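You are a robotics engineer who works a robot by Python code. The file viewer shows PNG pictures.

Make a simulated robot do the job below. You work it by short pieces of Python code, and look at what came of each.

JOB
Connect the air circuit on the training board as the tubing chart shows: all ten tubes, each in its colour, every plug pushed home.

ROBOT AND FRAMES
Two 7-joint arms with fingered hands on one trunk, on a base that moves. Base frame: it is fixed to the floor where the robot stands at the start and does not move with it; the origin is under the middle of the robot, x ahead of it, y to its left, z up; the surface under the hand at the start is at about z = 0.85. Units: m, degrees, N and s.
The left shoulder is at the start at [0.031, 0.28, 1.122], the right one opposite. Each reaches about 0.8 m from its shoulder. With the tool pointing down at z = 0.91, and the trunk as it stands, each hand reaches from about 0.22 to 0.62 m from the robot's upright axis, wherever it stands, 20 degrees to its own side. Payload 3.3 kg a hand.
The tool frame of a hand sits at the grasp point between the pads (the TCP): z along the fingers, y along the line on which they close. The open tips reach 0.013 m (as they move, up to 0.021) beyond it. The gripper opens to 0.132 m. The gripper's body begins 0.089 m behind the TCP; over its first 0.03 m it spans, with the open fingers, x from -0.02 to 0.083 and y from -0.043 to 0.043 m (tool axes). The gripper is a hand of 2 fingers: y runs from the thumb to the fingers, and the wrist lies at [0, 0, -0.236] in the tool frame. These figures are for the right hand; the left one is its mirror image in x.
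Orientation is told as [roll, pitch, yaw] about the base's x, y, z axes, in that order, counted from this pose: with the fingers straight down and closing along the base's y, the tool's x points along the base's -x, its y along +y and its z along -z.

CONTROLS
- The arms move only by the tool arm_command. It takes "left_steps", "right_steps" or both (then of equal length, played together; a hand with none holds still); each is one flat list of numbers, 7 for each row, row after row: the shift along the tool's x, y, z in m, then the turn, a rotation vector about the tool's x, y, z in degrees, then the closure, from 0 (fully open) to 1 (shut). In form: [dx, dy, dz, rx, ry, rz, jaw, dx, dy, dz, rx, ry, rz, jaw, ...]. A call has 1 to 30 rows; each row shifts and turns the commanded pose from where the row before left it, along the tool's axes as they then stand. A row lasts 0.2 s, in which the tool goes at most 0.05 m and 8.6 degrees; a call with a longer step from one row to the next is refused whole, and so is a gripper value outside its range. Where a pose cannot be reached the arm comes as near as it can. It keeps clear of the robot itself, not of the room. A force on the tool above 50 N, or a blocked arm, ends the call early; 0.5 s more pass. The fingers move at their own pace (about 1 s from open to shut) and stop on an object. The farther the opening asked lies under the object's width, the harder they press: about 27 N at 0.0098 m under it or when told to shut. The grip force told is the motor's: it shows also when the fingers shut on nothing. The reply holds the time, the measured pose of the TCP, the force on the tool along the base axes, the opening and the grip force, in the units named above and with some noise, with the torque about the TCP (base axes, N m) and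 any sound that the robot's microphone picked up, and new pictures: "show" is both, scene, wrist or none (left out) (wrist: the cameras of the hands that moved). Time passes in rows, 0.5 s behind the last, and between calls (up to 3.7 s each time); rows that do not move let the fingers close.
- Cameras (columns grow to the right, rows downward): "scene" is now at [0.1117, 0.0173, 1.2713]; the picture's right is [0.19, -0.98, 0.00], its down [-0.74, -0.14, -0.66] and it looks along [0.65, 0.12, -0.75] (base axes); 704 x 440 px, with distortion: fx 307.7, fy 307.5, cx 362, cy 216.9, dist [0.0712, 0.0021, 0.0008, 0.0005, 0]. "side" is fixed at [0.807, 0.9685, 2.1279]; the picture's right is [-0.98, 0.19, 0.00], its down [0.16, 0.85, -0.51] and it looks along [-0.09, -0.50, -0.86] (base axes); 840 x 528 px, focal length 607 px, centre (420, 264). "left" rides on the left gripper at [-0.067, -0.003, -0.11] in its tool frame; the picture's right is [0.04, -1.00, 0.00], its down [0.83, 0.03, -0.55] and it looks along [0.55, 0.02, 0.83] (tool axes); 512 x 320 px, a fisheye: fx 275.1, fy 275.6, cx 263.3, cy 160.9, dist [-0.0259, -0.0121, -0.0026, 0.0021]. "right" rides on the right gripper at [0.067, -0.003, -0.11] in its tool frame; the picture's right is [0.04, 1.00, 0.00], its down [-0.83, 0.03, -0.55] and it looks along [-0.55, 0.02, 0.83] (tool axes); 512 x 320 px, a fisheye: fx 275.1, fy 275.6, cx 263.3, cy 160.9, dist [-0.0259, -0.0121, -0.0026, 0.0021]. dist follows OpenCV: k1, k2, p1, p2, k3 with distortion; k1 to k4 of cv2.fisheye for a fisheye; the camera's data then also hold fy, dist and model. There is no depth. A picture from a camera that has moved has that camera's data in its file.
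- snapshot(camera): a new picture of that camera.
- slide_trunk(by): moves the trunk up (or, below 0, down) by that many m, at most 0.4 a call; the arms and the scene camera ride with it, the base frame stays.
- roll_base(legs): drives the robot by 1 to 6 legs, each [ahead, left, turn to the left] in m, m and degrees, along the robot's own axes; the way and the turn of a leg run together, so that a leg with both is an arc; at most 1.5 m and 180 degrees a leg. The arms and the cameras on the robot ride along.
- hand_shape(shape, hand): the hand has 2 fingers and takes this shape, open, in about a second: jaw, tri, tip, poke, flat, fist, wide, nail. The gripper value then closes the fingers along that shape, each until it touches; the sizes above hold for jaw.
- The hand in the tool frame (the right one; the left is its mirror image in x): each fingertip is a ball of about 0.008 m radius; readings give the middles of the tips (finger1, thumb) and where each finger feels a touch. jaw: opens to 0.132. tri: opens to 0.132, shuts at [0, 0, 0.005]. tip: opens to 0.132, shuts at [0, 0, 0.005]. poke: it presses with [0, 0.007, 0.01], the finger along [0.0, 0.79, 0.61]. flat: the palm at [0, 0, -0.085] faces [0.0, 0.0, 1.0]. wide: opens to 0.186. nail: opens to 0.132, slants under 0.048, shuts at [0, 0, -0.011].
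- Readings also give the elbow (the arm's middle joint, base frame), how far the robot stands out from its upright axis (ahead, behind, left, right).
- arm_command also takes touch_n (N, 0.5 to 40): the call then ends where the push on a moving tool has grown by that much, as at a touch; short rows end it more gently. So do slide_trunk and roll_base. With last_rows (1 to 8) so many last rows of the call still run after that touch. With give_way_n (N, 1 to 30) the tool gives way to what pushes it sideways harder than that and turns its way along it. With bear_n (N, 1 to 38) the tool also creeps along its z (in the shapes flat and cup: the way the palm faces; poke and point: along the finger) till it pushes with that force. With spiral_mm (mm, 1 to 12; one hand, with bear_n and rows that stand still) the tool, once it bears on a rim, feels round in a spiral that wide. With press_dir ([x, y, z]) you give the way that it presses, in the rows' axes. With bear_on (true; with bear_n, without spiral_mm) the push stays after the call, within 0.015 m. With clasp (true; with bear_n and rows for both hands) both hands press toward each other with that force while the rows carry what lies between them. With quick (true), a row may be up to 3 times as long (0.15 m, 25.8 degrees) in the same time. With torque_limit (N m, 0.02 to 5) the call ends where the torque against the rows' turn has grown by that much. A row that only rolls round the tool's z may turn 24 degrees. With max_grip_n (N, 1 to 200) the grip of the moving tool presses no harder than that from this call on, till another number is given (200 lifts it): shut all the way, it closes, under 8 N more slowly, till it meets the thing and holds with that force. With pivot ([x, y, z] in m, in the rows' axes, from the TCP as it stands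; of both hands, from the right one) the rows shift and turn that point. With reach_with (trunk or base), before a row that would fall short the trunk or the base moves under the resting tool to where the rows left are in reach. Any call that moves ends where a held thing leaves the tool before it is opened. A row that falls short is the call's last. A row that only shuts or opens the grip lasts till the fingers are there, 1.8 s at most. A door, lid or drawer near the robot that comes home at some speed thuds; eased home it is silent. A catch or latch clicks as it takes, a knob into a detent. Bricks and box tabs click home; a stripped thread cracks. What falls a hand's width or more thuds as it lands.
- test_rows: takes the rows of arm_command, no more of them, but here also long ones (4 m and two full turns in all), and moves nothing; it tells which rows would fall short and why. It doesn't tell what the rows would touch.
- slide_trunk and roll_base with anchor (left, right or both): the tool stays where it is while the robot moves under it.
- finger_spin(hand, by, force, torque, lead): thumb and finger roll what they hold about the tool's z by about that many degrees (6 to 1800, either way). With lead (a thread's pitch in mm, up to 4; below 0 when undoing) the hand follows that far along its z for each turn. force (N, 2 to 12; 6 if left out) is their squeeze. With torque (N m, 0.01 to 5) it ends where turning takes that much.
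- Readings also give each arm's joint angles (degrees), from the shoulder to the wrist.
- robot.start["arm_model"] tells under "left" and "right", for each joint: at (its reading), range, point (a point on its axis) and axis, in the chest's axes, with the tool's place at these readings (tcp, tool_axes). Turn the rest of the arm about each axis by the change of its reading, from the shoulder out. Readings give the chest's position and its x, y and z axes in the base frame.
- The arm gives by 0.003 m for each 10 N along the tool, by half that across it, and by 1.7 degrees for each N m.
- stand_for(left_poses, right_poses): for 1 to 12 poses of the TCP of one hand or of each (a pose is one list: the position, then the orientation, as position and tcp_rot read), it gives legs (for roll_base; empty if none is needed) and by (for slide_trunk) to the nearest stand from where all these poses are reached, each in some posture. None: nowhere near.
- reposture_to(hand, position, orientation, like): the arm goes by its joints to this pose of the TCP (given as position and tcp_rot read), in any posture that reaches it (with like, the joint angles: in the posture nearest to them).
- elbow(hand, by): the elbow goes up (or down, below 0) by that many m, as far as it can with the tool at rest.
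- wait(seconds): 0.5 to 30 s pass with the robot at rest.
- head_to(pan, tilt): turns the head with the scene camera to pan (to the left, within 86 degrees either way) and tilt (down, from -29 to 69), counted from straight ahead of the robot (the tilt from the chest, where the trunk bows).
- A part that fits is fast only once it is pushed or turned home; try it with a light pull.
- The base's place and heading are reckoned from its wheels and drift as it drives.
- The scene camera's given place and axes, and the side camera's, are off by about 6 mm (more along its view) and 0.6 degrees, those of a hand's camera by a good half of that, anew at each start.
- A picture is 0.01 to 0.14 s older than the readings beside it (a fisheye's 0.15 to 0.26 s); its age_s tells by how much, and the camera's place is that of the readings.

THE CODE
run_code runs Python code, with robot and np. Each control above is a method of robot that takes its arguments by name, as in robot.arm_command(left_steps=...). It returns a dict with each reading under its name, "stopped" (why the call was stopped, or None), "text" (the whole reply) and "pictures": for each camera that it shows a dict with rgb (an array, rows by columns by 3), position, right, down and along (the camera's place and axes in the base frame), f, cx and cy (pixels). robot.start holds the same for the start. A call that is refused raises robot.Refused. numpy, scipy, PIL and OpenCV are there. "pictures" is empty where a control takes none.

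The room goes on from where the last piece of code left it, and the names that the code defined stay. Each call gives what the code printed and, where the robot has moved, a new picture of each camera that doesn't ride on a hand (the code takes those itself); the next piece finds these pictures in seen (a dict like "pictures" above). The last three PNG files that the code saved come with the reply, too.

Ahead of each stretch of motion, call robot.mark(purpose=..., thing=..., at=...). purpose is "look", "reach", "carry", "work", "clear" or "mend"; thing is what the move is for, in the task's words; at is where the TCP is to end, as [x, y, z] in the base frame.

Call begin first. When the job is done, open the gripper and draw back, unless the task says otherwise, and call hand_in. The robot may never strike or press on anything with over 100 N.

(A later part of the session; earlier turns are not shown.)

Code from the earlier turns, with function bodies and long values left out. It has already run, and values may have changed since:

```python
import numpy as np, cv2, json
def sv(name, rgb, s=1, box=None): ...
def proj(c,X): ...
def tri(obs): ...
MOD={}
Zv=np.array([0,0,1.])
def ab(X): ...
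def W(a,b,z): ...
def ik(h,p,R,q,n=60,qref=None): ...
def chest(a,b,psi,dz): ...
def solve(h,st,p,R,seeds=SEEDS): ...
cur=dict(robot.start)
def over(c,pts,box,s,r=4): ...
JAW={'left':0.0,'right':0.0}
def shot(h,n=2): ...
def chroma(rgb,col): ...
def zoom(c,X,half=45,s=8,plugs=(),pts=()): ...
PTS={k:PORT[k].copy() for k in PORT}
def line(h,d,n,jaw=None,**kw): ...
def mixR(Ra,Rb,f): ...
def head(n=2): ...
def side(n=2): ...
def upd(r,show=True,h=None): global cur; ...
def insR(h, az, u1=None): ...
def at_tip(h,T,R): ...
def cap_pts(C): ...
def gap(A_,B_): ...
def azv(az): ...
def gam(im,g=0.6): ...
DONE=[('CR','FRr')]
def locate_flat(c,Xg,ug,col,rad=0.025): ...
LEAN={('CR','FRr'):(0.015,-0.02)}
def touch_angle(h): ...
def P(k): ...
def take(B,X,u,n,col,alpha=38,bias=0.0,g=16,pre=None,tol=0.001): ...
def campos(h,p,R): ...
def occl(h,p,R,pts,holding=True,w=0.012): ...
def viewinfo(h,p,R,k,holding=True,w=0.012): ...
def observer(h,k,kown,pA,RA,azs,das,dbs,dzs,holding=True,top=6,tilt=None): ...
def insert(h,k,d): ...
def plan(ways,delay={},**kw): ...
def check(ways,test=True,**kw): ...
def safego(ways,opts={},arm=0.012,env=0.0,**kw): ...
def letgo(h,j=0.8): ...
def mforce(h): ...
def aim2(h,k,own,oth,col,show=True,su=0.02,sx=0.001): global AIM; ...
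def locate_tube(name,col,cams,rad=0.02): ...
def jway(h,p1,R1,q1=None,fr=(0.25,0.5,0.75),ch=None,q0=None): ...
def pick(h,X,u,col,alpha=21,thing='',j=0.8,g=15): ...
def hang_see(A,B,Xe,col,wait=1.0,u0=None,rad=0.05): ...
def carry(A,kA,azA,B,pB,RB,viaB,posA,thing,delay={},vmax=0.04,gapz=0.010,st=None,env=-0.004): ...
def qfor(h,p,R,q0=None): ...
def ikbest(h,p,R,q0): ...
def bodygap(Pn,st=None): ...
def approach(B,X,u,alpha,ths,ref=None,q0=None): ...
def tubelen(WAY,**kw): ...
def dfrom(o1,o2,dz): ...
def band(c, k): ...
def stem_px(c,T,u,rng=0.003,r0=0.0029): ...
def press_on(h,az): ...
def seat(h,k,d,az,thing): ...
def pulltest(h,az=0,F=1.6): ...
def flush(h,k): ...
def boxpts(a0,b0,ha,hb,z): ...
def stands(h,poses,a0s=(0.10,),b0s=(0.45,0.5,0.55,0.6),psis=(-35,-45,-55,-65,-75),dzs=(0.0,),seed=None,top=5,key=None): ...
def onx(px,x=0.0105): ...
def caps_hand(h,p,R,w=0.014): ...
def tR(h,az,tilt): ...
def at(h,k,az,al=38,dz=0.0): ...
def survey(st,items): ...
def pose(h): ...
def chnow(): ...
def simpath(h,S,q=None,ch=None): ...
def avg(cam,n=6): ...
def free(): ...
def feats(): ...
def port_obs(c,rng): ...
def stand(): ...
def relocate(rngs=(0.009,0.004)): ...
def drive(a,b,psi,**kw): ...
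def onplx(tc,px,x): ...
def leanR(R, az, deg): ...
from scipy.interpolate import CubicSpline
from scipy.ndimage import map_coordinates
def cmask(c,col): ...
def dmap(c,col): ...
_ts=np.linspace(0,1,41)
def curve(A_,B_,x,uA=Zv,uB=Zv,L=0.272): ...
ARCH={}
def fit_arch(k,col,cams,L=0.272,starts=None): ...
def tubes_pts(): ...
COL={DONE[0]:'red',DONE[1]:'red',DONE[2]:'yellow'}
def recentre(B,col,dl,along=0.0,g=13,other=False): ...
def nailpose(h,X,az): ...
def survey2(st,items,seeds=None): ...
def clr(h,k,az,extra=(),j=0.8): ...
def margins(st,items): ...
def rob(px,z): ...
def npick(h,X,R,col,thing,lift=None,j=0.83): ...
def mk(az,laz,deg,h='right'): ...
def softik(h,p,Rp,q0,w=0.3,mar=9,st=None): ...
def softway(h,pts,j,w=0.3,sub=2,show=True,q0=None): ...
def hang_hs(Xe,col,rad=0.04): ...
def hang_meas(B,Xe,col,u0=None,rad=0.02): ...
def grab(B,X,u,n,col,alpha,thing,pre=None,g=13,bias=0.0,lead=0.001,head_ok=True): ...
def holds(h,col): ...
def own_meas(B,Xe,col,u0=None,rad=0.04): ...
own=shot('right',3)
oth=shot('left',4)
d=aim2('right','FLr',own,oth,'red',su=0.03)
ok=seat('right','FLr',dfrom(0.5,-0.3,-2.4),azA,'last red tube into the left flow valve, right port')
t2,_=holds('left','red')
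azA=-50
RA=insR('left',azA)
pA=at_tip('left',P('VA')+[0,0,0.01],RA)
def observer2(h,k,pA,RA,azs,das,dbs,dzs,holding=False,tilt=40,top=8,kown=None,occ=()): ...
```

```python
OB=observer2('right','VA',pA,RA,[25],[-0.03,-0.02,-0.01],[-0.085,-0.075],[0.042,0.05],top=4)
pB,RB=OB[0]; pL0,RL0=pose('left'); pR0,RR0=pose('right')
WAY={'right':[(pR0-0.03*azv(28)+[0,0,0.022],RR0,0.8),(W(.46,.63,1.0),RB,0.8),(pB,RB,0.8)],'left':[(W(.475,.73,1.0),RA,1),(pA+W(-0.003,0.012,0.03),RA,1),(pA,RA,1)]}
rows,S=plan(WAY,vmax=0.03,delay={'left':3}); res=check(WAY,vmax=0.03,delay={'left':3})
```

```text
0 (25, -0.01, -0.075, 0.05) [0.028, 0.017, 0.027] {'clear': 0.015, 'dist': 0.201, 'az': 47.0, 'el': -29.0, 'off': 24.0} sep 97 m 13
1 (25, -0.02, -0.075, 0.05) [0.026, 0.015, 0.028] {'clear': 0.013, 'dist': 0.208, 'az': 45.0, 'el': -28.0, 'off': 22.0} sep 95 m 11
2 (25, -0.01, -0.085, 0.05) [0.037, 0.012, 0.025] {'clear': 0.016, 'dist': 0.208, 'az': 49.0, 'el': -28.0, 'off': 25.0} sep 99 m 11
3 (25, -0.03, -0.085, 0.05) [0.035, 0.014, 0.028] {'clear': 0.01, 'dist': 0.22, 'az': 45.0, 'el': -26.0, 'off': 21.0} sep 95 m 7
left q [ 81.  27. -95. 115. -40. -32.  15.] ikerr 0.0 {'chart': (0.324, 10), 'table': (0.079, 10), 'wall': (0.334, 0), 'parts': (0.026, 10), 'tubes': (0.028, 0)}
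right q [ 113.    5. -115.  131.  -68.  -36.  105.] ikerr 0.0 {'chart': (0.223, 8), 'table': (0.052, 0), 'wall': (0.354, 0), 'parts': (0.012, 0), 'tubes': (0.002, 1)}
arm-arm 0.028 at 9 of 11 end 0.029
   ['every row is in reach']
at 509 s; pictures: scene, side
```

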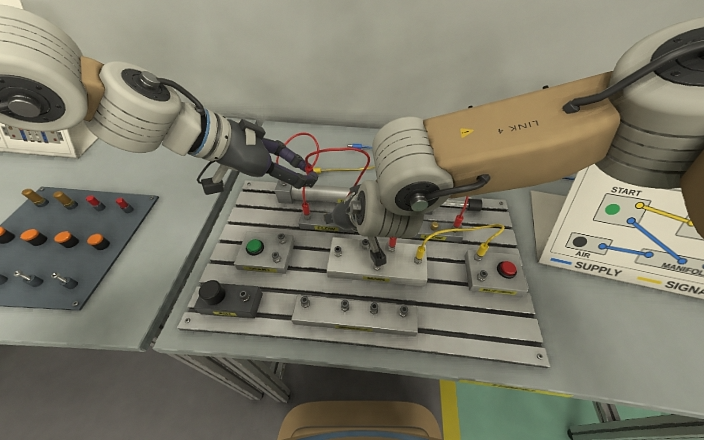

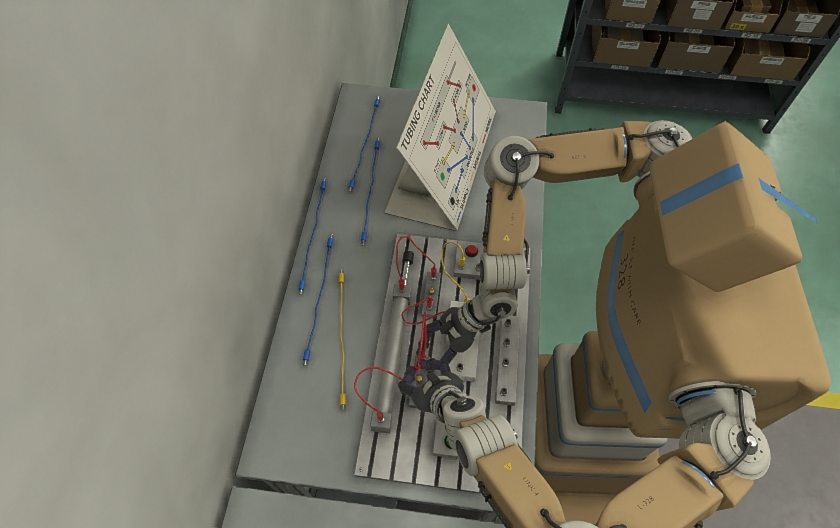

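```python
robot.mark(purpose='clear',thing='last red tube, flow valve plug',at=list(pB)); letgo('right')
pR0,RR0=pose('right')
WAY={'right':[(pR0-0.022*azv(28)+[0,0,0.04],RR0,0.8),(W(.465,.64,1.0),RB,0.8),(pB,RB,0.8)],'left':[(W(.475,.73,1.0),RA,1),(pA+W(-0.003,0.012,0.03),RA,1),(pA,RA,1)]}
robot.mark(purpose='carry',thing='last red tube to the main valve, port A',at=list(pA))
r=safego(WAY,vmax=0.03,delay={'left':3},env=0.0)
if r:
    own=shot('left'); oth=shot('right',3); d=aim2('left','VA',own,oth,'red',su=0.05); print(touch_angle('left'))
```

```text
left q [ 81.  27. -95. 116. -40. -32.  15.] ikerr 0.0 {'chart': (0.324, 10), 'table': (0.079, 10), 'wall': (0.334, 0), 'parts': (0.026, 10), 'tubes': (0.028, 0)}
right q [ 113.    5. -115.  131.  -68.  -36.  105.] ikerr 0.0 {'chart': (0.223, 8), 'table': (0.056, 0), 'wall': (0.35, 0), 'parts': (0.013, 0), 'tubes': (0.006, 0)}
arm-arm 0.028 at 9 of 11 end 0.029
   ['every row is in reach']
t 513.8 stopped: None []
  left ab [0.4581 0.6622 0.9435] F [-0.1, 0.9, -0.5] w 0.0104 13.4 tips [[0.2, 12.6, 4.7], [0.2, -11.3, 4.3]] touch [[-0.0001, 0.0085, 0.0032], [0.0001, -0.0042, 0.0037]] q [95.0, 23.0, -113.0, 117.0, -28.0, -31.0, 23.0]
  right ab [0.4503 0.5859 0.9733] F [-0.5, 0.3, -1.0] w 0.0267 0.0 tips [[-0.2, 20.7, 4.7], [0.0, -21.8, 5.1]] touch None q [113.0, 5.0, -115.0, 132.0, -69.0, -37.0, 105.0]
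   meas-cmd right [ 1.3  0.3 -2.4] [-0.17 -0.04  0.41]
   meas-cmd left [-0.3  3.1  1.1] [ 0.2   0.05 -0.09]
  err right [ 0.3 -1.5 -2.3] 0.35
  err left [-2.3 -1.6  1.7] 0.24
left in tool [-1.6  1.1  5.7] alpha 45.1 side -0.4 delta -0.7 ahead 1.5 tip [-18.6   0.9  22.7]
left across by sleeve 0.9 by stem 1.1 scores 0.71 0.73 tilt seen 0.7 mm per pic px 0.059
   by height [  1.1   0.1 -10.1]
right across by sleeve -2.9 by stem -4.2 scores 0.60 0.62 tilt seen -1.4 mm per pic px 0.059
offset (a,b,z) mm [  3.   -2.  -11.6] port [0.4601 0.6545 0.9032] tilt [ 0.017 -0.002 -1.   ]
n-offset -0.9 mm, tips 23.9 apart
at 514 s; pictures: scene, side, a.png
```

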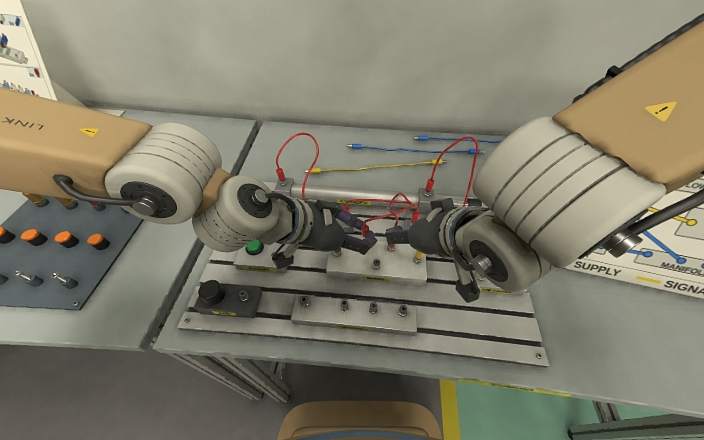

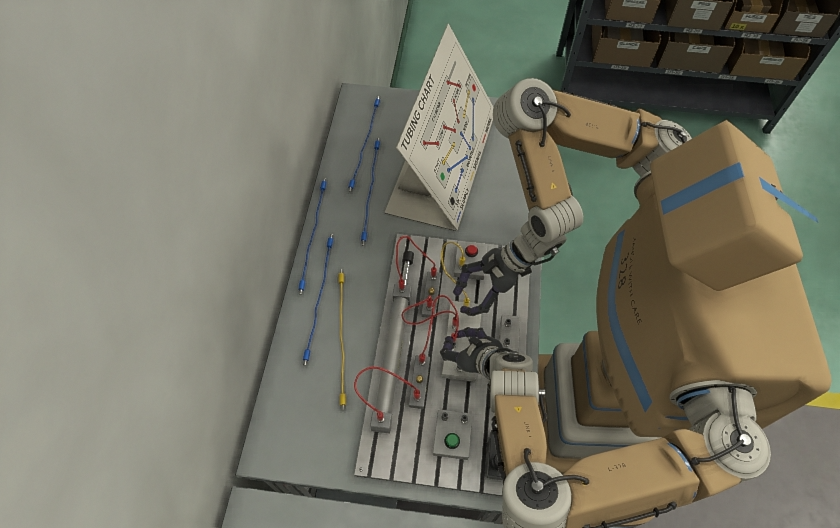

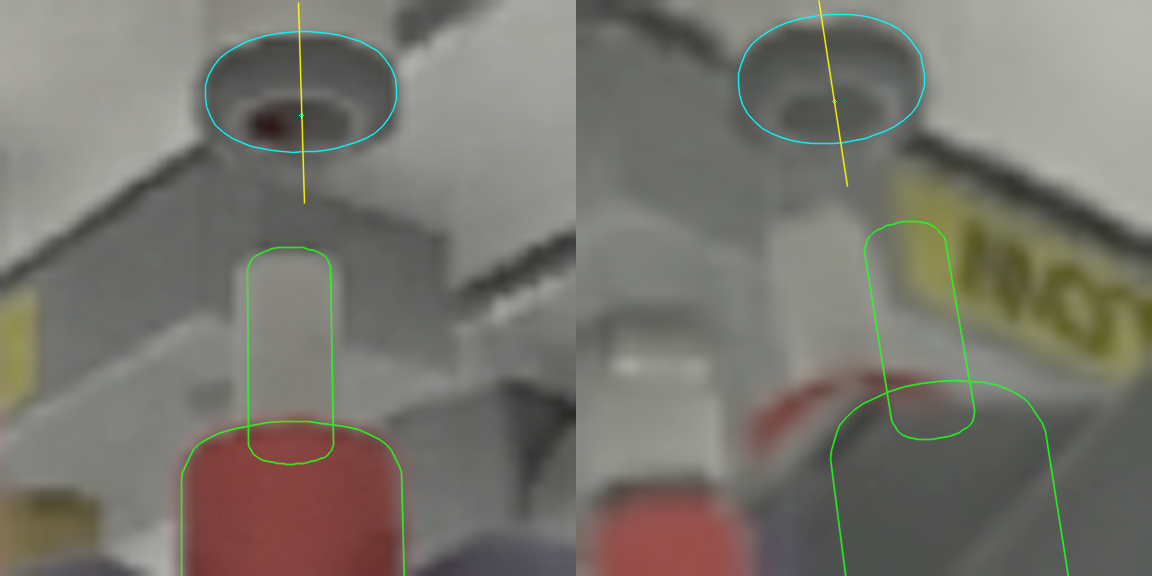

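```python
d=dfrom(0.8,2.0,-9.3); print(ab(d)); robot.mark(purpose='work',thing='last red tube into the main valve, port A',at=list(pose('left')[0]+d+[0,0,-0.013]))
r=line('left',d+[0,0,0.0025],2)
own=shot('left',3); oth=shot('right',4); d=aim2('left','VA',own,oth,'red',su=0.03)
```

```text
[-0.0007  0.0022 -0.0093]
t 514.7 stopped: None []
  left ab [0.4579 0.6639 0.9377] F [-0.5, 0.5, -0.3] w 0.0104 13.3 tips [[0.2, 12.6, 4.7], [0.2, -11.3, 4.3]] touch [[-0.0002, 0.0085, 0.0036], [-0.0002, -0.0041, 0.0036]] q [94.0, 23.0, -113.0, 117.0, -27.0, -31.0, 21.0]
   meas-cmd left [ 1.9  3.4 -0.4] [ 0.33  0.12 -0.03]
left in tool [-1.7  1.3  5.5] alpha 45.7 side -1.5 delta -1.0 ahead 1.4 tip [-18.9   0.6  22.3]
left across by sleeve -1.0 by stem -0.7 scores 0.71 0.94 tilt seen 1.7 mm per pic px 0.058
   by height [ 0.1 -1.8 -2. ]
right across by sleeve -2.1 by stem -0.9 scores 0.73 0.61 tilt seen -0.5 mm per pic px 0.061
offset (a,b,z) mm [ 0.8 -2.3 -2.4] port [0.4593 0.6575 0.9043] tilt [ 0.023  0.019 -1.   ]
at 515 s; pictures: scene, side, a.png
```

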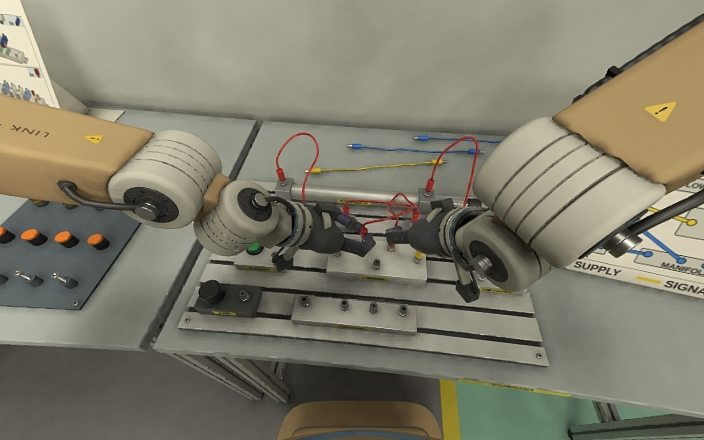

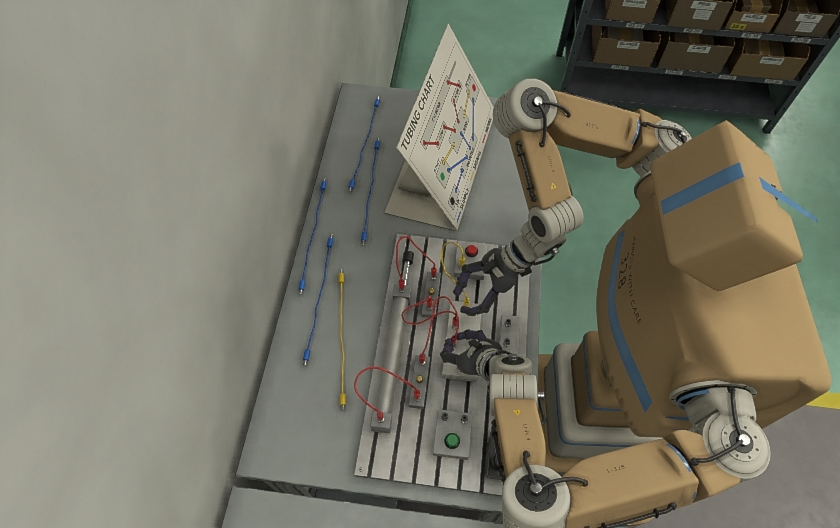

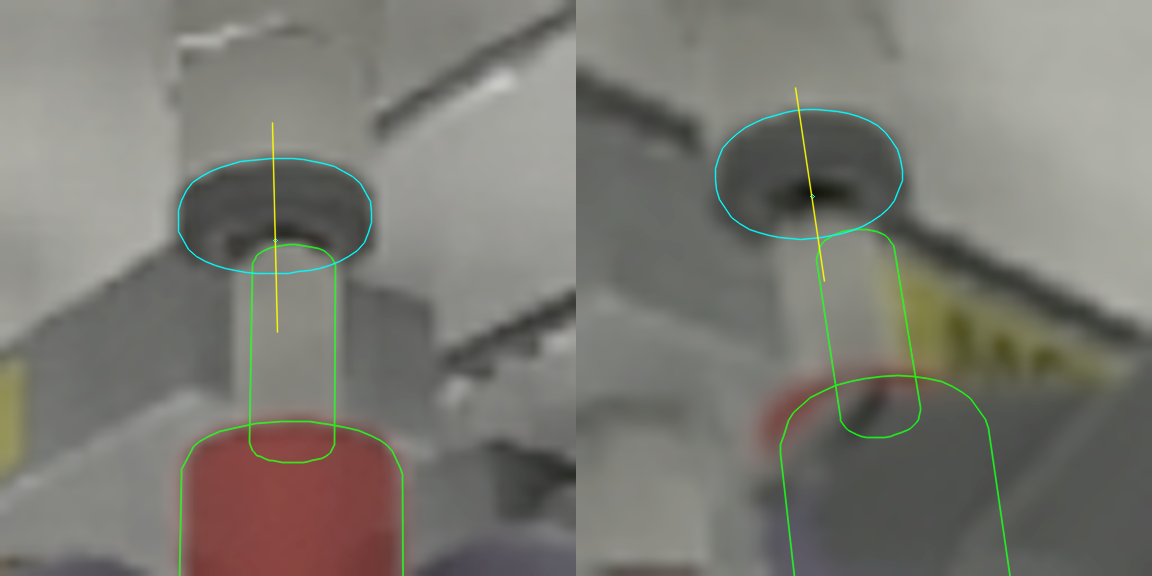

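```python
ok=seat('left','VA',dfrom(-0.65,-0.3,-1.8),azA,'last red tube into the main valve, port A'); print(ok)
sv('b.png',np.hstack([flush('left','VA'),flush('right','VA'),flush('right','FLr')]))
```

```text
t 517.0 stopped: stopped in row 8 (left hand): the force on the tool changed by as much as was asked; the commanded pose now lies on the row's line, as far along as the tool got []
  left ab [0.4572 0.6622 0.9285] F [0.6, -0.4, -1.8] w 0.0103 13.1 tips [[0.9, 14.1, 3.9], [0.2, -11.3, 4.3]] touch [[-0.0001, 0.0094, 0.0034], [-0.0003, -0.0047, 0.003]] q [92.0, 23.0, -114.0, 116.0, -26.0, -32.0, 20.0]
depth 5.6
t 518.8 stopped: None ['heard: snap']
  left ab [0.4583 0.6628 0.9218] F [1.1, -1.9, 12.2] w 0.0106 25.8 tips [[-1.2, 12.7, 4.8], [-0.2, -9.5, 2.7]] touch [[-0.0002, 0.0094, 0.0045], [0.0001, -0.0043, 0.0048]] q [90.0, 23.0, -114.0, 115.0, -24.0, -32.0, 17.0]
sank 6.9
snap True
pull from -0.7 end [0.9, -1.3, 0.4] stopped stopped in row 5 ( rose 0.9
HOLDS
True
at 521 s; pictures: scene, side, b.png
```

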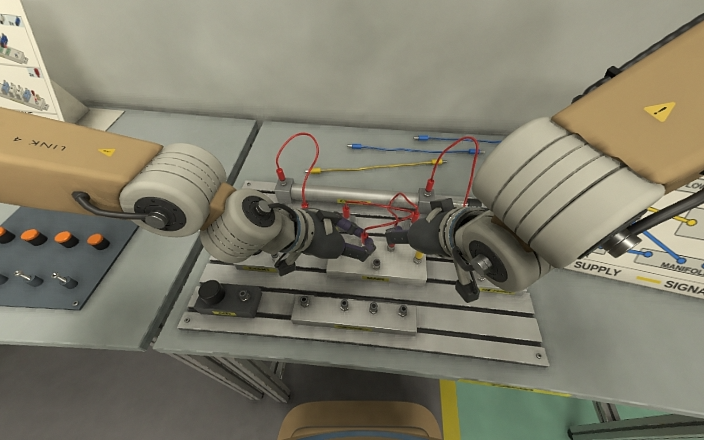

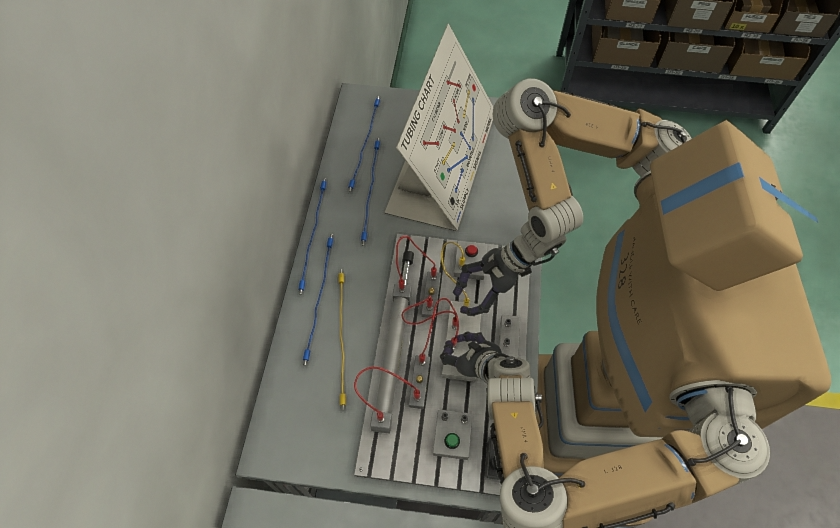

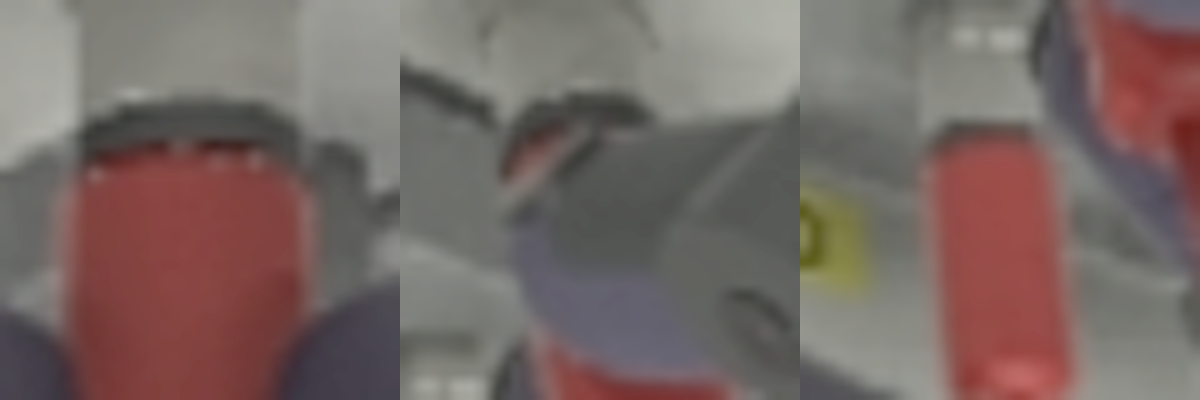

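```python
CL_=shot('left',6); CR_=shot('right',6)
def prof(c,k,col='red'):
    T=P(k); v=T-c['position']; v[2]=0; v/=np.linalg.norm(v); lat=np.cross(Zv,v); zs=np.arange(-0.010,0.010,0.0001); out=[]
    for s in(-0.002,-0.001,0,0.001,0.002):
        uv=proj(c,T-v*0.0058+lat*s+np.outer(zs,Zv)); out.append([map_coordinates(c['rgb'][...,i].astype(float),[uv[:,1],uv[:,0]],order=1) for i in range(3)])
    o=np.mean(out,0); chm=chroma(o.T,col); lum=o.mean(0); top=np.median(chm[-25:]); i1=np.where(chm<top/2)[0].max(); lo=lum[max(0,i1-25):i1].min(); hi=np.median(lum[max(0,i1-55):max(1,i1-35)])
    i0=np.where(lum[:i1-8]>(lo+hi)/2)[0].max(); el=np.degrees(np.arcsin((T-c['position'])[2]/np.linalg.norm(T-c['position'])))
    print(c.get('hand'),k,'band mm %.1f'%((i1-i0)*0.1),'el',round(el),'dist',round(np.linalg.norm(T-c['position']),3))
for c_,k in[(CL_,'VA'),(CL_,'VB'),(CR_,'FLr'),(CR_,'VB'),(CR_,'FLl')]:
    try: prof(c_,k)
    except Exception as e: print(k,e)
sv('a.png',gam(np.hstack([zoom(CL_,P('VA')+[0,0,0.003],20,14),zoom(CL_,P('VB')+[0,0,0.003],14,20),zoom(CR_,P('VB')+[0,0,0.003],14,20)])))
```

```text
left VA band mm 2.7 el -21 dist 0.141
left VB band mm 2.7 el -17 dist 0.18
right FLr band mm 2.1 el -25 dist 0.269
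right VB band mm 2.8 el -38 dist 0.175
right FLl band mm 0.9 el -21 dist 0.326
at 521 s; pictures: a.png
```

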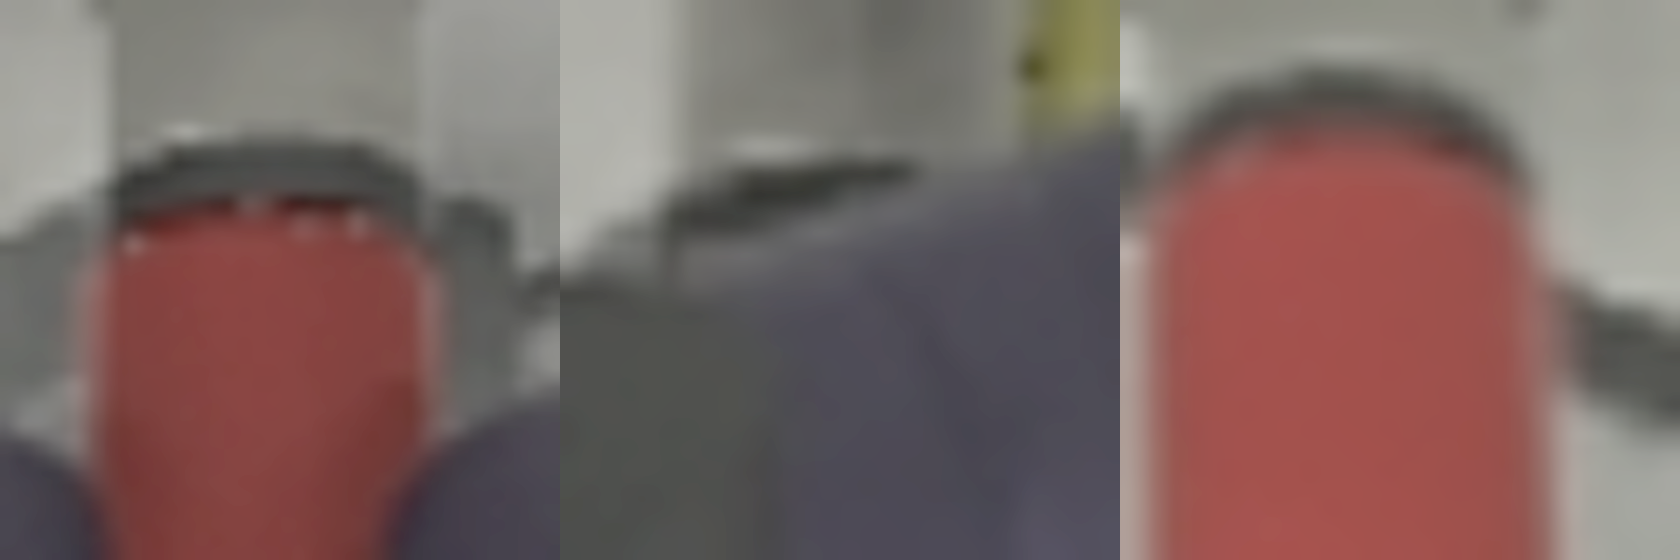

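```python
DONE.append(('FLr','VA')); COL[DONE[-1]]='red'; LEAN[DONE[-1]]=(0.02,-0.05)
items=[('Y2r','right',nailpose('right',PTS['Y2r'],102)),('RSf55','right',at('right','Sf',55)),('RSf70','right',at('right','Sf',70)),('LVL-25','left',at('left','VL',-25)),('LVL-40','left',at('left','VL',-40)),('Ltop','left',(W(.43,.84,1.235),tR('left',-35,14))),('Rlow','right',(W(.48,.79,1.02),tR('right',65,52))),('Lobs','left',(W(.46,.88,1.0),tR('left',-30,40))),('Robs','right',(W(.45,.63,1.0),tR('right',55,40)))]
def margins(st,items):
    c=chest(*st); o=[]
    for nm,h,(p,R) in items:
        s=solve(h,st,p,R,seeds=[np.array([100,20,-105,95,-55,-10,x]) for x in(-30,70.)]); d=np.linalg.norm(p-0.236*R[:,2]-c[0]-c[1]@MOD[h]['pt'][1])
        o.append('%s %s/%.2f/%.2f'%(nm,round(s[0][0]) if s else 'NO',d,bodygap(cap_pts(caps_hand(h,p,R)),c)))
    print(st,' | '.join(o))
for st in[(.12,.62,28,.1),(.11,.62,33,.1),(.11,.56,30,.1),(.12,.58,26,.05),(.05,.66,15,.1)]: margins(st,items)
for az in(45,55,70): print('R Sf',az,clr('right','Sf',az))
for az in(-15,-25,-40,-55): print('L VL',az,clr('left','VL',az,['Sf']))
```

```text
(0.12, 0.62, 28, 0.1) Y2r 13/0.49/0.36 | RSf55 16/0.34/0.07 | RSf70 24/0.34/0.09 | LVL-25 22/0.33/0.04 | LVL-40 30/0.34/0.08 | Ltop 18/0.44/0.17 | Rlow 10/0.27/0.06 | Lobs 24/0.32/0.15 | Robs NO/0.15/-0.02
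(0.11, 0.62, 33, 0.1) Y2r 13/0.48/0.36 | RSf55 15/0.33/0.07 | RSf70 23/0.32/0.09 | LVL-25 20/0.36/0.06 | LVL-40 27/0.37/0.09 | Ltop 18/0.47/0.18 | Rlow 6/0.25/0.05 | Lobs 32/0.36/0.17 | Robs NO/0.13/-0.00
(0.11, 0.56, 30, 0.1) Y2r 14/0.51/0.37 | RSf55 17/0.39/0.11 | RSf70 25/0.39/0.13 | LVL-25 28/0.34/0.08 | LVL-40 32/0.35/0.12 | Ltop 17/0.46/0.21 | Rlow 23/0.32/0.09 | Lobs 32/0.36/0.20 | Robs NO/0.20/-0.00
(0.12, 0.58, 26, 0.05) Y2r 11/0.50/0.36 | RSf55 13/0.38/0.09 | RSf70 24/0.37/0.11 | LVL-25 18/0.30/0.06 | LVL-40 22/0.31/0.09 | Ltop 10/0.46/0.19 | Rlow 20/0.31/0.08 | Lobs 24/0.32/0.16 | Robs NO/0.19/-0.01
(0.05, 0.66, 15, 0.1) Y2r NO/0.61/0.46 | RSf55 26/0.39/0.13 | RSf70 33/0.40/0.16 | LVL-25 22/0.36/0.09 | LVL-40 29/0.37/0.11 | Ltop 16/0.45/0.19 | Rlow 28/0.34/0.14 | Lobs 24/0.32/0.15 | Robs 2/0.24/0.08
R Sf 45 {}
R Sf 55 {'FLl': 0.023}
R Sf 70 {'FLl': 0.014}
L VL -15 {'VA': 0.019}
L VL -25 {'VA': 0.022}
L VL -40 {}
L VL -55 {}
at 521 s; pictures: none, as the robot has not moved
```

```python
pLe=W(.451,.77,1.08); pRe=W(.52,.47,1.14); RRe=tR('right',55,15)
robot.mark(purpose='clear',thing='last red tube, main valve plug',at=list(pLe)); letgo('left')
pR0,RR0=pose('right'); pL0,RL0=pose('left')
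WAY={'left':[(pL0-0.03*azv(-50)+[0,0,0.025],RL0,0.8),(W(.43,.73,1.02),RL0,0.8),(pLe,tR('left',-51.6,35),0.8)],'right':[(W(.455,.56,1.05),mixR(RR0,RRe,.3),0.8),(pRe,RRe,0.8)]}
r=safego(WAY,vmax=0.04,env=-0.002)
if r:
    H=head(3); S_=side(3)
    for k in DONE[1:]: fit_arch(k,COL[k],[H,S_])
    pts=list(np.vstack([ARCH[k] for k in DONE])); sv('a.png',np.hstack([over(H,pts,(260,100,520,300),3,2),over(S_,pts,(330,220,560,420),3,2)]))
    Xs,us=locate_flat(S_,PTS['Y2r'],W(.21,-.98,0),'yellow',0.02); Xh,uh=locate_flat(H,PTS['Y2r'],W(.21,-.98,0),'yellow',0.02)
```

```text
left q [113.  40. -93. 120. -59.   4.  29.] ikerr 0.0 {'chart': (0.326, 0), 'table': (0.066, 0), 'wall': (0.401, 7), 'parts': (0.017, 0), 'tubes': (0.008, 0)}
right q [ 134.   26. -114.   89.  -71.   35.   16.] ikerr 0.0 {'chart': (0.152, 7), 'table': (0.122, 0), 'wall': (0.321, 7), 'parts': (0.065, 0), 'tubes': (0.025, 0)}
arm-arm 0.051 at 0 of 8 end 0.262
   ['every row is in reach']
t 524.5 stopped: None []
  left ab [0.45   0.7711 1.0808] F [0.6, 0.4, -0.1] w 0.0247 0.0 tips [[-0.4, 20.6, 4.6], [0.0, -21.5, 4.8]] touch None q [123.0, 39.0, -106.0, 122.0, -49.0, 6.0, 32.0]
  right ab [0.5202 0.4698 1.1392] F [-0.4, 0.6, -0.3] w 0.0267 0.1 tips [[-0.2, 20.7, 4.7], [0.0, -21.8, 5.1]] touch None q [134.0, 27.0, -112.0, 90.0, -72.0, 34.0, 16.0]
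   meas-cmd left [0.  0.2 1.7] [-0.13  0.11 -0.18]
   meas-cmd right [ 2.7  0.8 -3. ] [0.16 0.01 0.45]
  err left [ 0.6 -1.2  1.3] 0.25
  err right [ 0.6 -0.7 -0.7] 0.34
('FRl', 'VB') cost 33.0 top [0.487 0.611 0.957] mid [0.544 0.618 0.895]
('Rf', 'VR') cost 61.6 top [0.456 0.545 0.948] mid [0.505 0.471 0.905]
('CL', 'FLl') cost 28.2 top [0.638 0.792 0.992] mid [0.619 0.767 0.987]
('FLr', 'VA') cost 62.3 top [0.477 0.618 0.986] mid [0.488 0.622 0.982]
plug [0.7394 0.5064 0.8562] dir [ 0.216 -0.976 -0.   ] r,L 0.0062 0.0242 n 26 rms px 0.35
plug [0.74   0.5056 0.8562] dir [ 0.16  -0.987 -0.   ] r,L 0.0062 0.0242 n 26 rms px 0.3
at 524 s; pictures: scene, side, a.png
```

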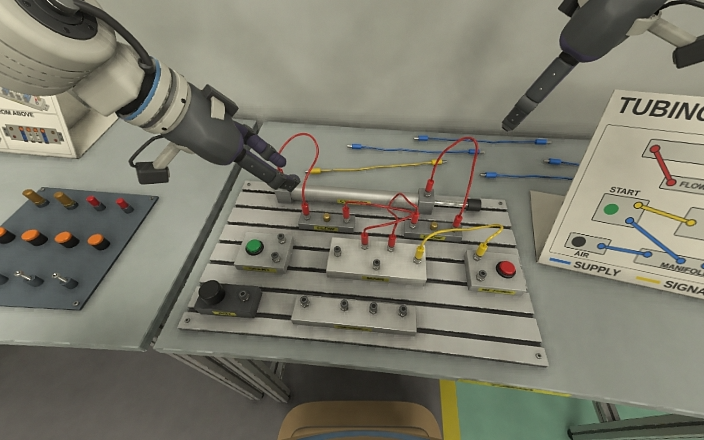

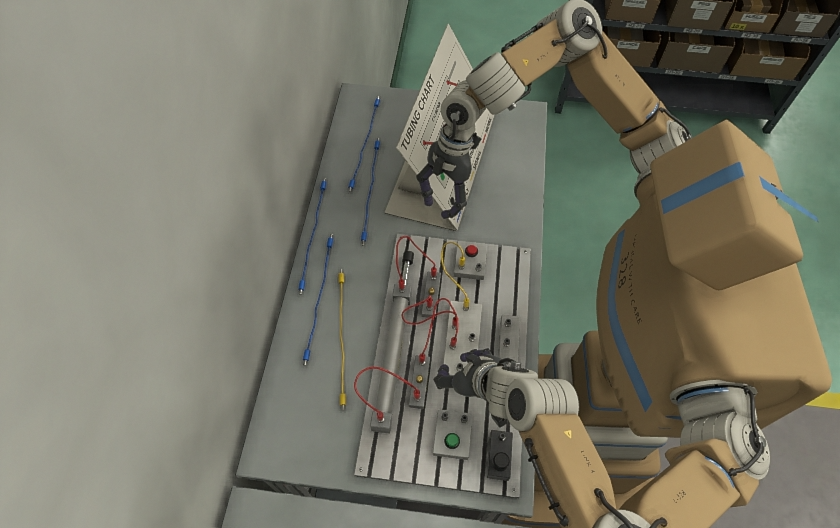

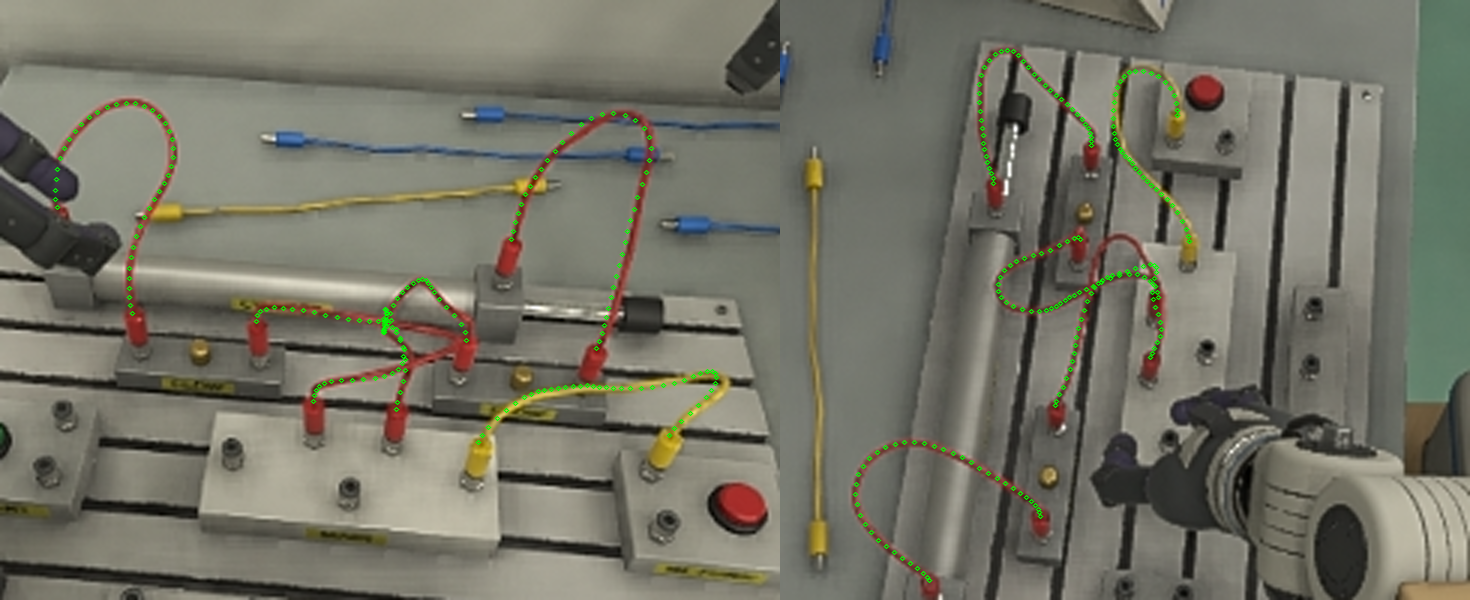

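```python
def seed_arch(k,Xa):
    A_,B_=P(k[0])+[0,0,0.026],P(k[1])+[0,0,0.026]; dd=(B_-A_)*0.22
    Q=np.array([A_,A_+[0,0,0.018]+(Xa-A_)*0.15,Xa-dd-(Xa-(A_+B_)/2)*0.2,Xa,Xa+dd-(Xa-(A_+B_)/2)*0.2,B_+[0,0,0.018]+(Xa-B_)*0.15,B_]); s=np.r_[0,np.cumsum(np.linalg.norm(np.diff(Q,axis=0),axis=1))]
    ARCH[k]=CubicSpline(s/s[-1],Q)(_ts); print('len',round(s[-1],3))
Xa,e=tri([(H,np.array([415,213.])),(S_,np.array([444,299.]))]); print(ab(Xa),e); seed_arch(('FLr','VA'),Xa)
X=(Xs+Xh)/2; u=(us+uh)/np.linalg.norm(us+uh)
robot.mark(purpose='reach',thing='second yellow tube, right plug',at=list(X))
r=upd(robot.hand_shape(shape='nail',hand='right'),False); JAW['right']=0.0
r=drive(.115,.62,33); H=relocate()
azp=np.degrees(np.arctan2(-ab(u)[1],-ab(u)[0])); Rg=tR('right',azp,0); pp=X+[0,0,0.045]; print(azp)
way=softway('right',[(W(.67,.63,1.09),mk(azp-10,40,15)),(W(.73,.54,0.98),mk(azp,40,5)),(pp,Rg,9)],0.83)
WAY={'right':way}; res=check(WAY,vmax=0.04)
```

```text
[0.4898 0.5767 0.9553] [array([-2. ,  1.1]), array([-0.5, -1.7])]
len 0.243
leg [ 0.058 -0.025 27.58 ]
t 527.2 stopped: None []
  left ab [0.4011 0.9308 1.0807] F [-0.2, -0.5, 0.3] w 0.0247 0.0 tips [[-0.4, 20.6, 4.6], [0.0, -21.5, 4.8]] touch None q [123.0, 39.0, -106.0, 122.0, -49.0, 6.0, 32.0]
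  right ab [0.6001 0.6961 1.1411] F [0.3, 0.3, -0.5] w 0.1307 0.0 tips [[0.1, 73.9, 5.1], [0.0, -73.6, 4.2]] touch None q [134.0, 27.0, -112.0, 90.0, -72.0, 34.0, 16.0]
n 9 shift mm [-0.7 -0. ] deg -0.14 res [2.3 1.  3.1 1.1 0.2 0.6 1.  0.8 0.3]
n 9 shift mm [ 0. -0.] deg -0.0 res [2.  1.  3.1 1.1 0.2 0.6 1.  0.8 0.3]
stand [ 0.113  0.618 32.583]
100.83229722170536
[0.67 0.63 1.09] z [ 0.19  0.13 -0.97] x [-0.06 -0.99 -0.14] [132, 30, -122, 91, -72, 23, 4]
[0.73 0.54 0.98] z [ 0.19  0.   -0.98] x [ 0.05 -1.    0.01] [121, 37, -134, 86, -64, 15, -15]
[0.74  0.506 0.901] z [ 0.  0. -1.] x [ 0.19 -0.98 -0.  ] [107, 35, -138, 66, -59, 27, -36]
right q [ 102.   37. -124.   61.  -69.   21.  -44.] ikerr 0.0 {'chart': (0.122, 10), 'table': (0.037, 10), 'wall': (0.088, 10), 'parts': (0.087, 10), 'tubes': (0.063, 6)}
arm-arm 0.274 at 0 of 11 end 0.45
   ['every row is in reach']
at 527 s; pictures: scene, side
```

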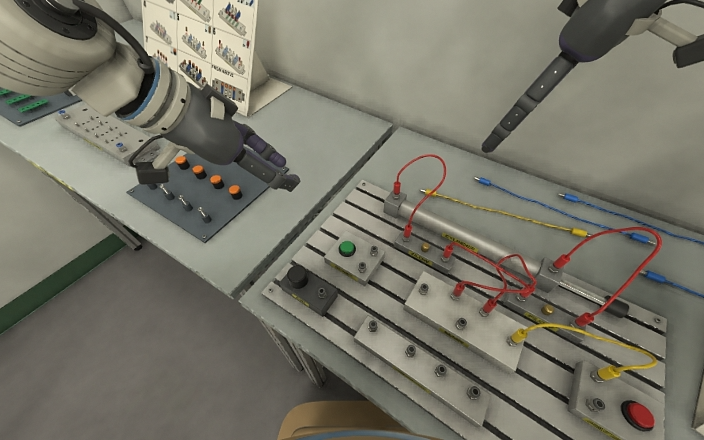

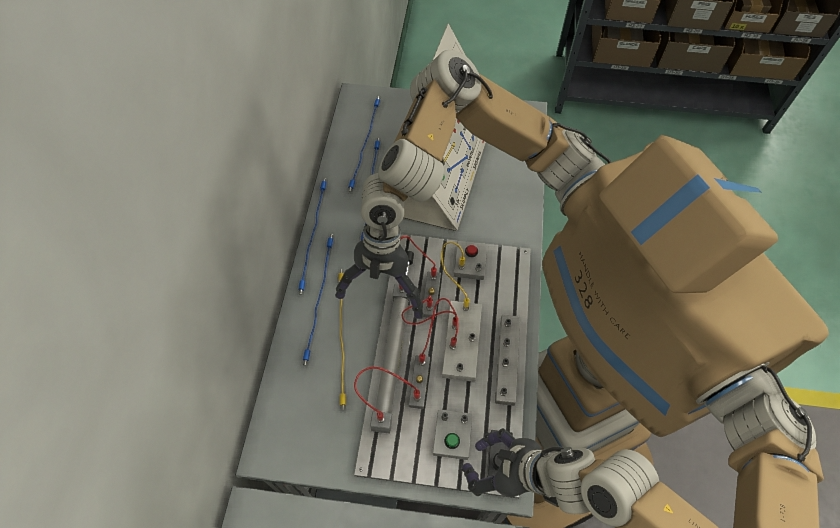

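```python
r=safego(WAY,vmax=0.04)
C=shot('right',3); X2,u2=locate_flat(C,X,u,'yellow',0.015); sv('b.png',over(C,[X2],(0,0,512,320),2))
if np.linalg.norm(X2-X)<0.006:
    azp=np.degrees(np.arctan2(-ab(u2)[1],-ab(u2)[0])); Rg=tR('right',azp,0)
    npick('right',X2,Rg,'yellow','second yellow tube, right plug',lift=W(0,0.004,0.024))
    way=softway('right',[(W(.735,.55,.97),mk(azp,30,8)),(W(.715,.62,1.11),mk(azp-5,30,18)),(W(.65,.68,1.25),mk(85,40,24)),(W(.49,.72,1.275),mk(70,50,22))],1)
    WAY={'right':way}; res=check(WAY,vmax=0.04)
```

```text
right q [ 102.   37. -124.   61.  -69.   21.  -44.] ikerr 0.0 {'chart': (0.122, 10), 'table': (0.037, 10), 'wall': (0.088, 10), 'parts': (0.087, 10), 'tubes': (0.063, 6)}
arm-arm 0.274 at 0 of 11 end 0.45
   ['every row is in reach']
t 530.5 stopped: None []
  right ab [0.74   0.5085 0.8997] F [0.6, 0.7, -0.1] w 0.0227 0.0 tips [[-0.8, 19.4, -10.5], [-0.1, -20.2, -12.1]] touch None q [104.0, 38.0, -127.0, 64.0, -67.0, 21.0, -42.0]
   meas-cmd right [-0.1 -0.4 -1.6] [ 0.08  0.07 -0.02]
  err right [-0.1 -0.4 -1.6] 0.11
plug [0.7386 0.5059 0.8562] dir [ 0.212 -0.977 -0.   ] r,L 0.0062 0.0242 n 97 rms px 0.13
t 532.2 stopped: None []
  right ab [0.7383 0.5098 0.852 ] F [-0.3, 0.5, -0.1] w 0.0227 0.0 tips [[-0.8, 19.4, -10.5], [-0.1, -20.2, -12.1]] touch None q [97.0, 37.0, -127.0, 61.0, -62.0, 19.0, -42.0]
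   meas-cmd right [-1.1  0.7 -1.5] [-0.08 -0.2  -0.18]
  err right [-1.   1.1  0.1] 0.35
t 535.8 stopped: None []
  right ab [0.7373 0.5094 0.846 ] F [-0.2, 1.2, 2.2] w 0.0105 6.8 tips [[-0.1, 10.6, -11.9], [0.0, -12.6, -12.6]] touch [[-0.0004, 0.0048, -0.0118], [-0.0002, -0.0065, -0.0115]] q [96.0, 37.0, -127.0, 60.0, -61.0, 19.0, -42.0]
t 537.4 stopped: None []
  right ab [0.7385 0.5121 0.8699] F [-0.7, 0.3, 0.7] w 0.0081 9.8 tips [[-0.1, 10.6, -11.9], [0.4, -12.4, -12.8]] touch [[0.0004, 0.0045, -0.0099], [0.0007, -0.0074, -0.0106]] q [97.0, 38.0, -122.0, 61.0, -67.0, 18.0, -44.0]
   meas-cmd right [-2.2 -3.3 -1.6] [-0.08  0.13  0.02]
right in tool [ 3.2 -0.9 -8.5] alpha 90.3 side -0.3 delta -13.7 ahead 3.3 tip [27.3 -1.  -8.6]
[0.735 0.55  0.97 ] z [ 0.04  0.07 -1.  ] x [ 0.23 -0.97 -0.06] [110, 37, -119, 66, -75, 20, -42]
[0.715 0.62  1.11 ] z [ 0.15  0.23 -0.96] x [ 0.25 -0.95 -0.19] [128, 34, -118, 76, -75, 27, -30]
[0.65 0.68 1.25] z [ 0.22  0.38 -0.9 ] x [ 0.14 -0.92 -0.36] [145, 27, -116, 79, -75, 36, -8]
[0.49  0.72  1.275] z [ 0.08  0.29 -0.95] x [-0.08 -0.95 -0.3 ] [154, 14, -109, 86, -75, 52, 24]
right q [ 155.   14. -110.   87.  -74.   53.   25.] ikerr 0.0 {'chart': (0.11, 0), 'table': (0.016, 0), 'wall': (0.095, 0), 'parts': (0.081, 0), 'tubes': (0.078, 3)}
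arm-arm 0.239 at 17 of 18 end 0.239
   ['every row is in reach']
at 537 s; pictures: scene, side, b.png, a.png
```

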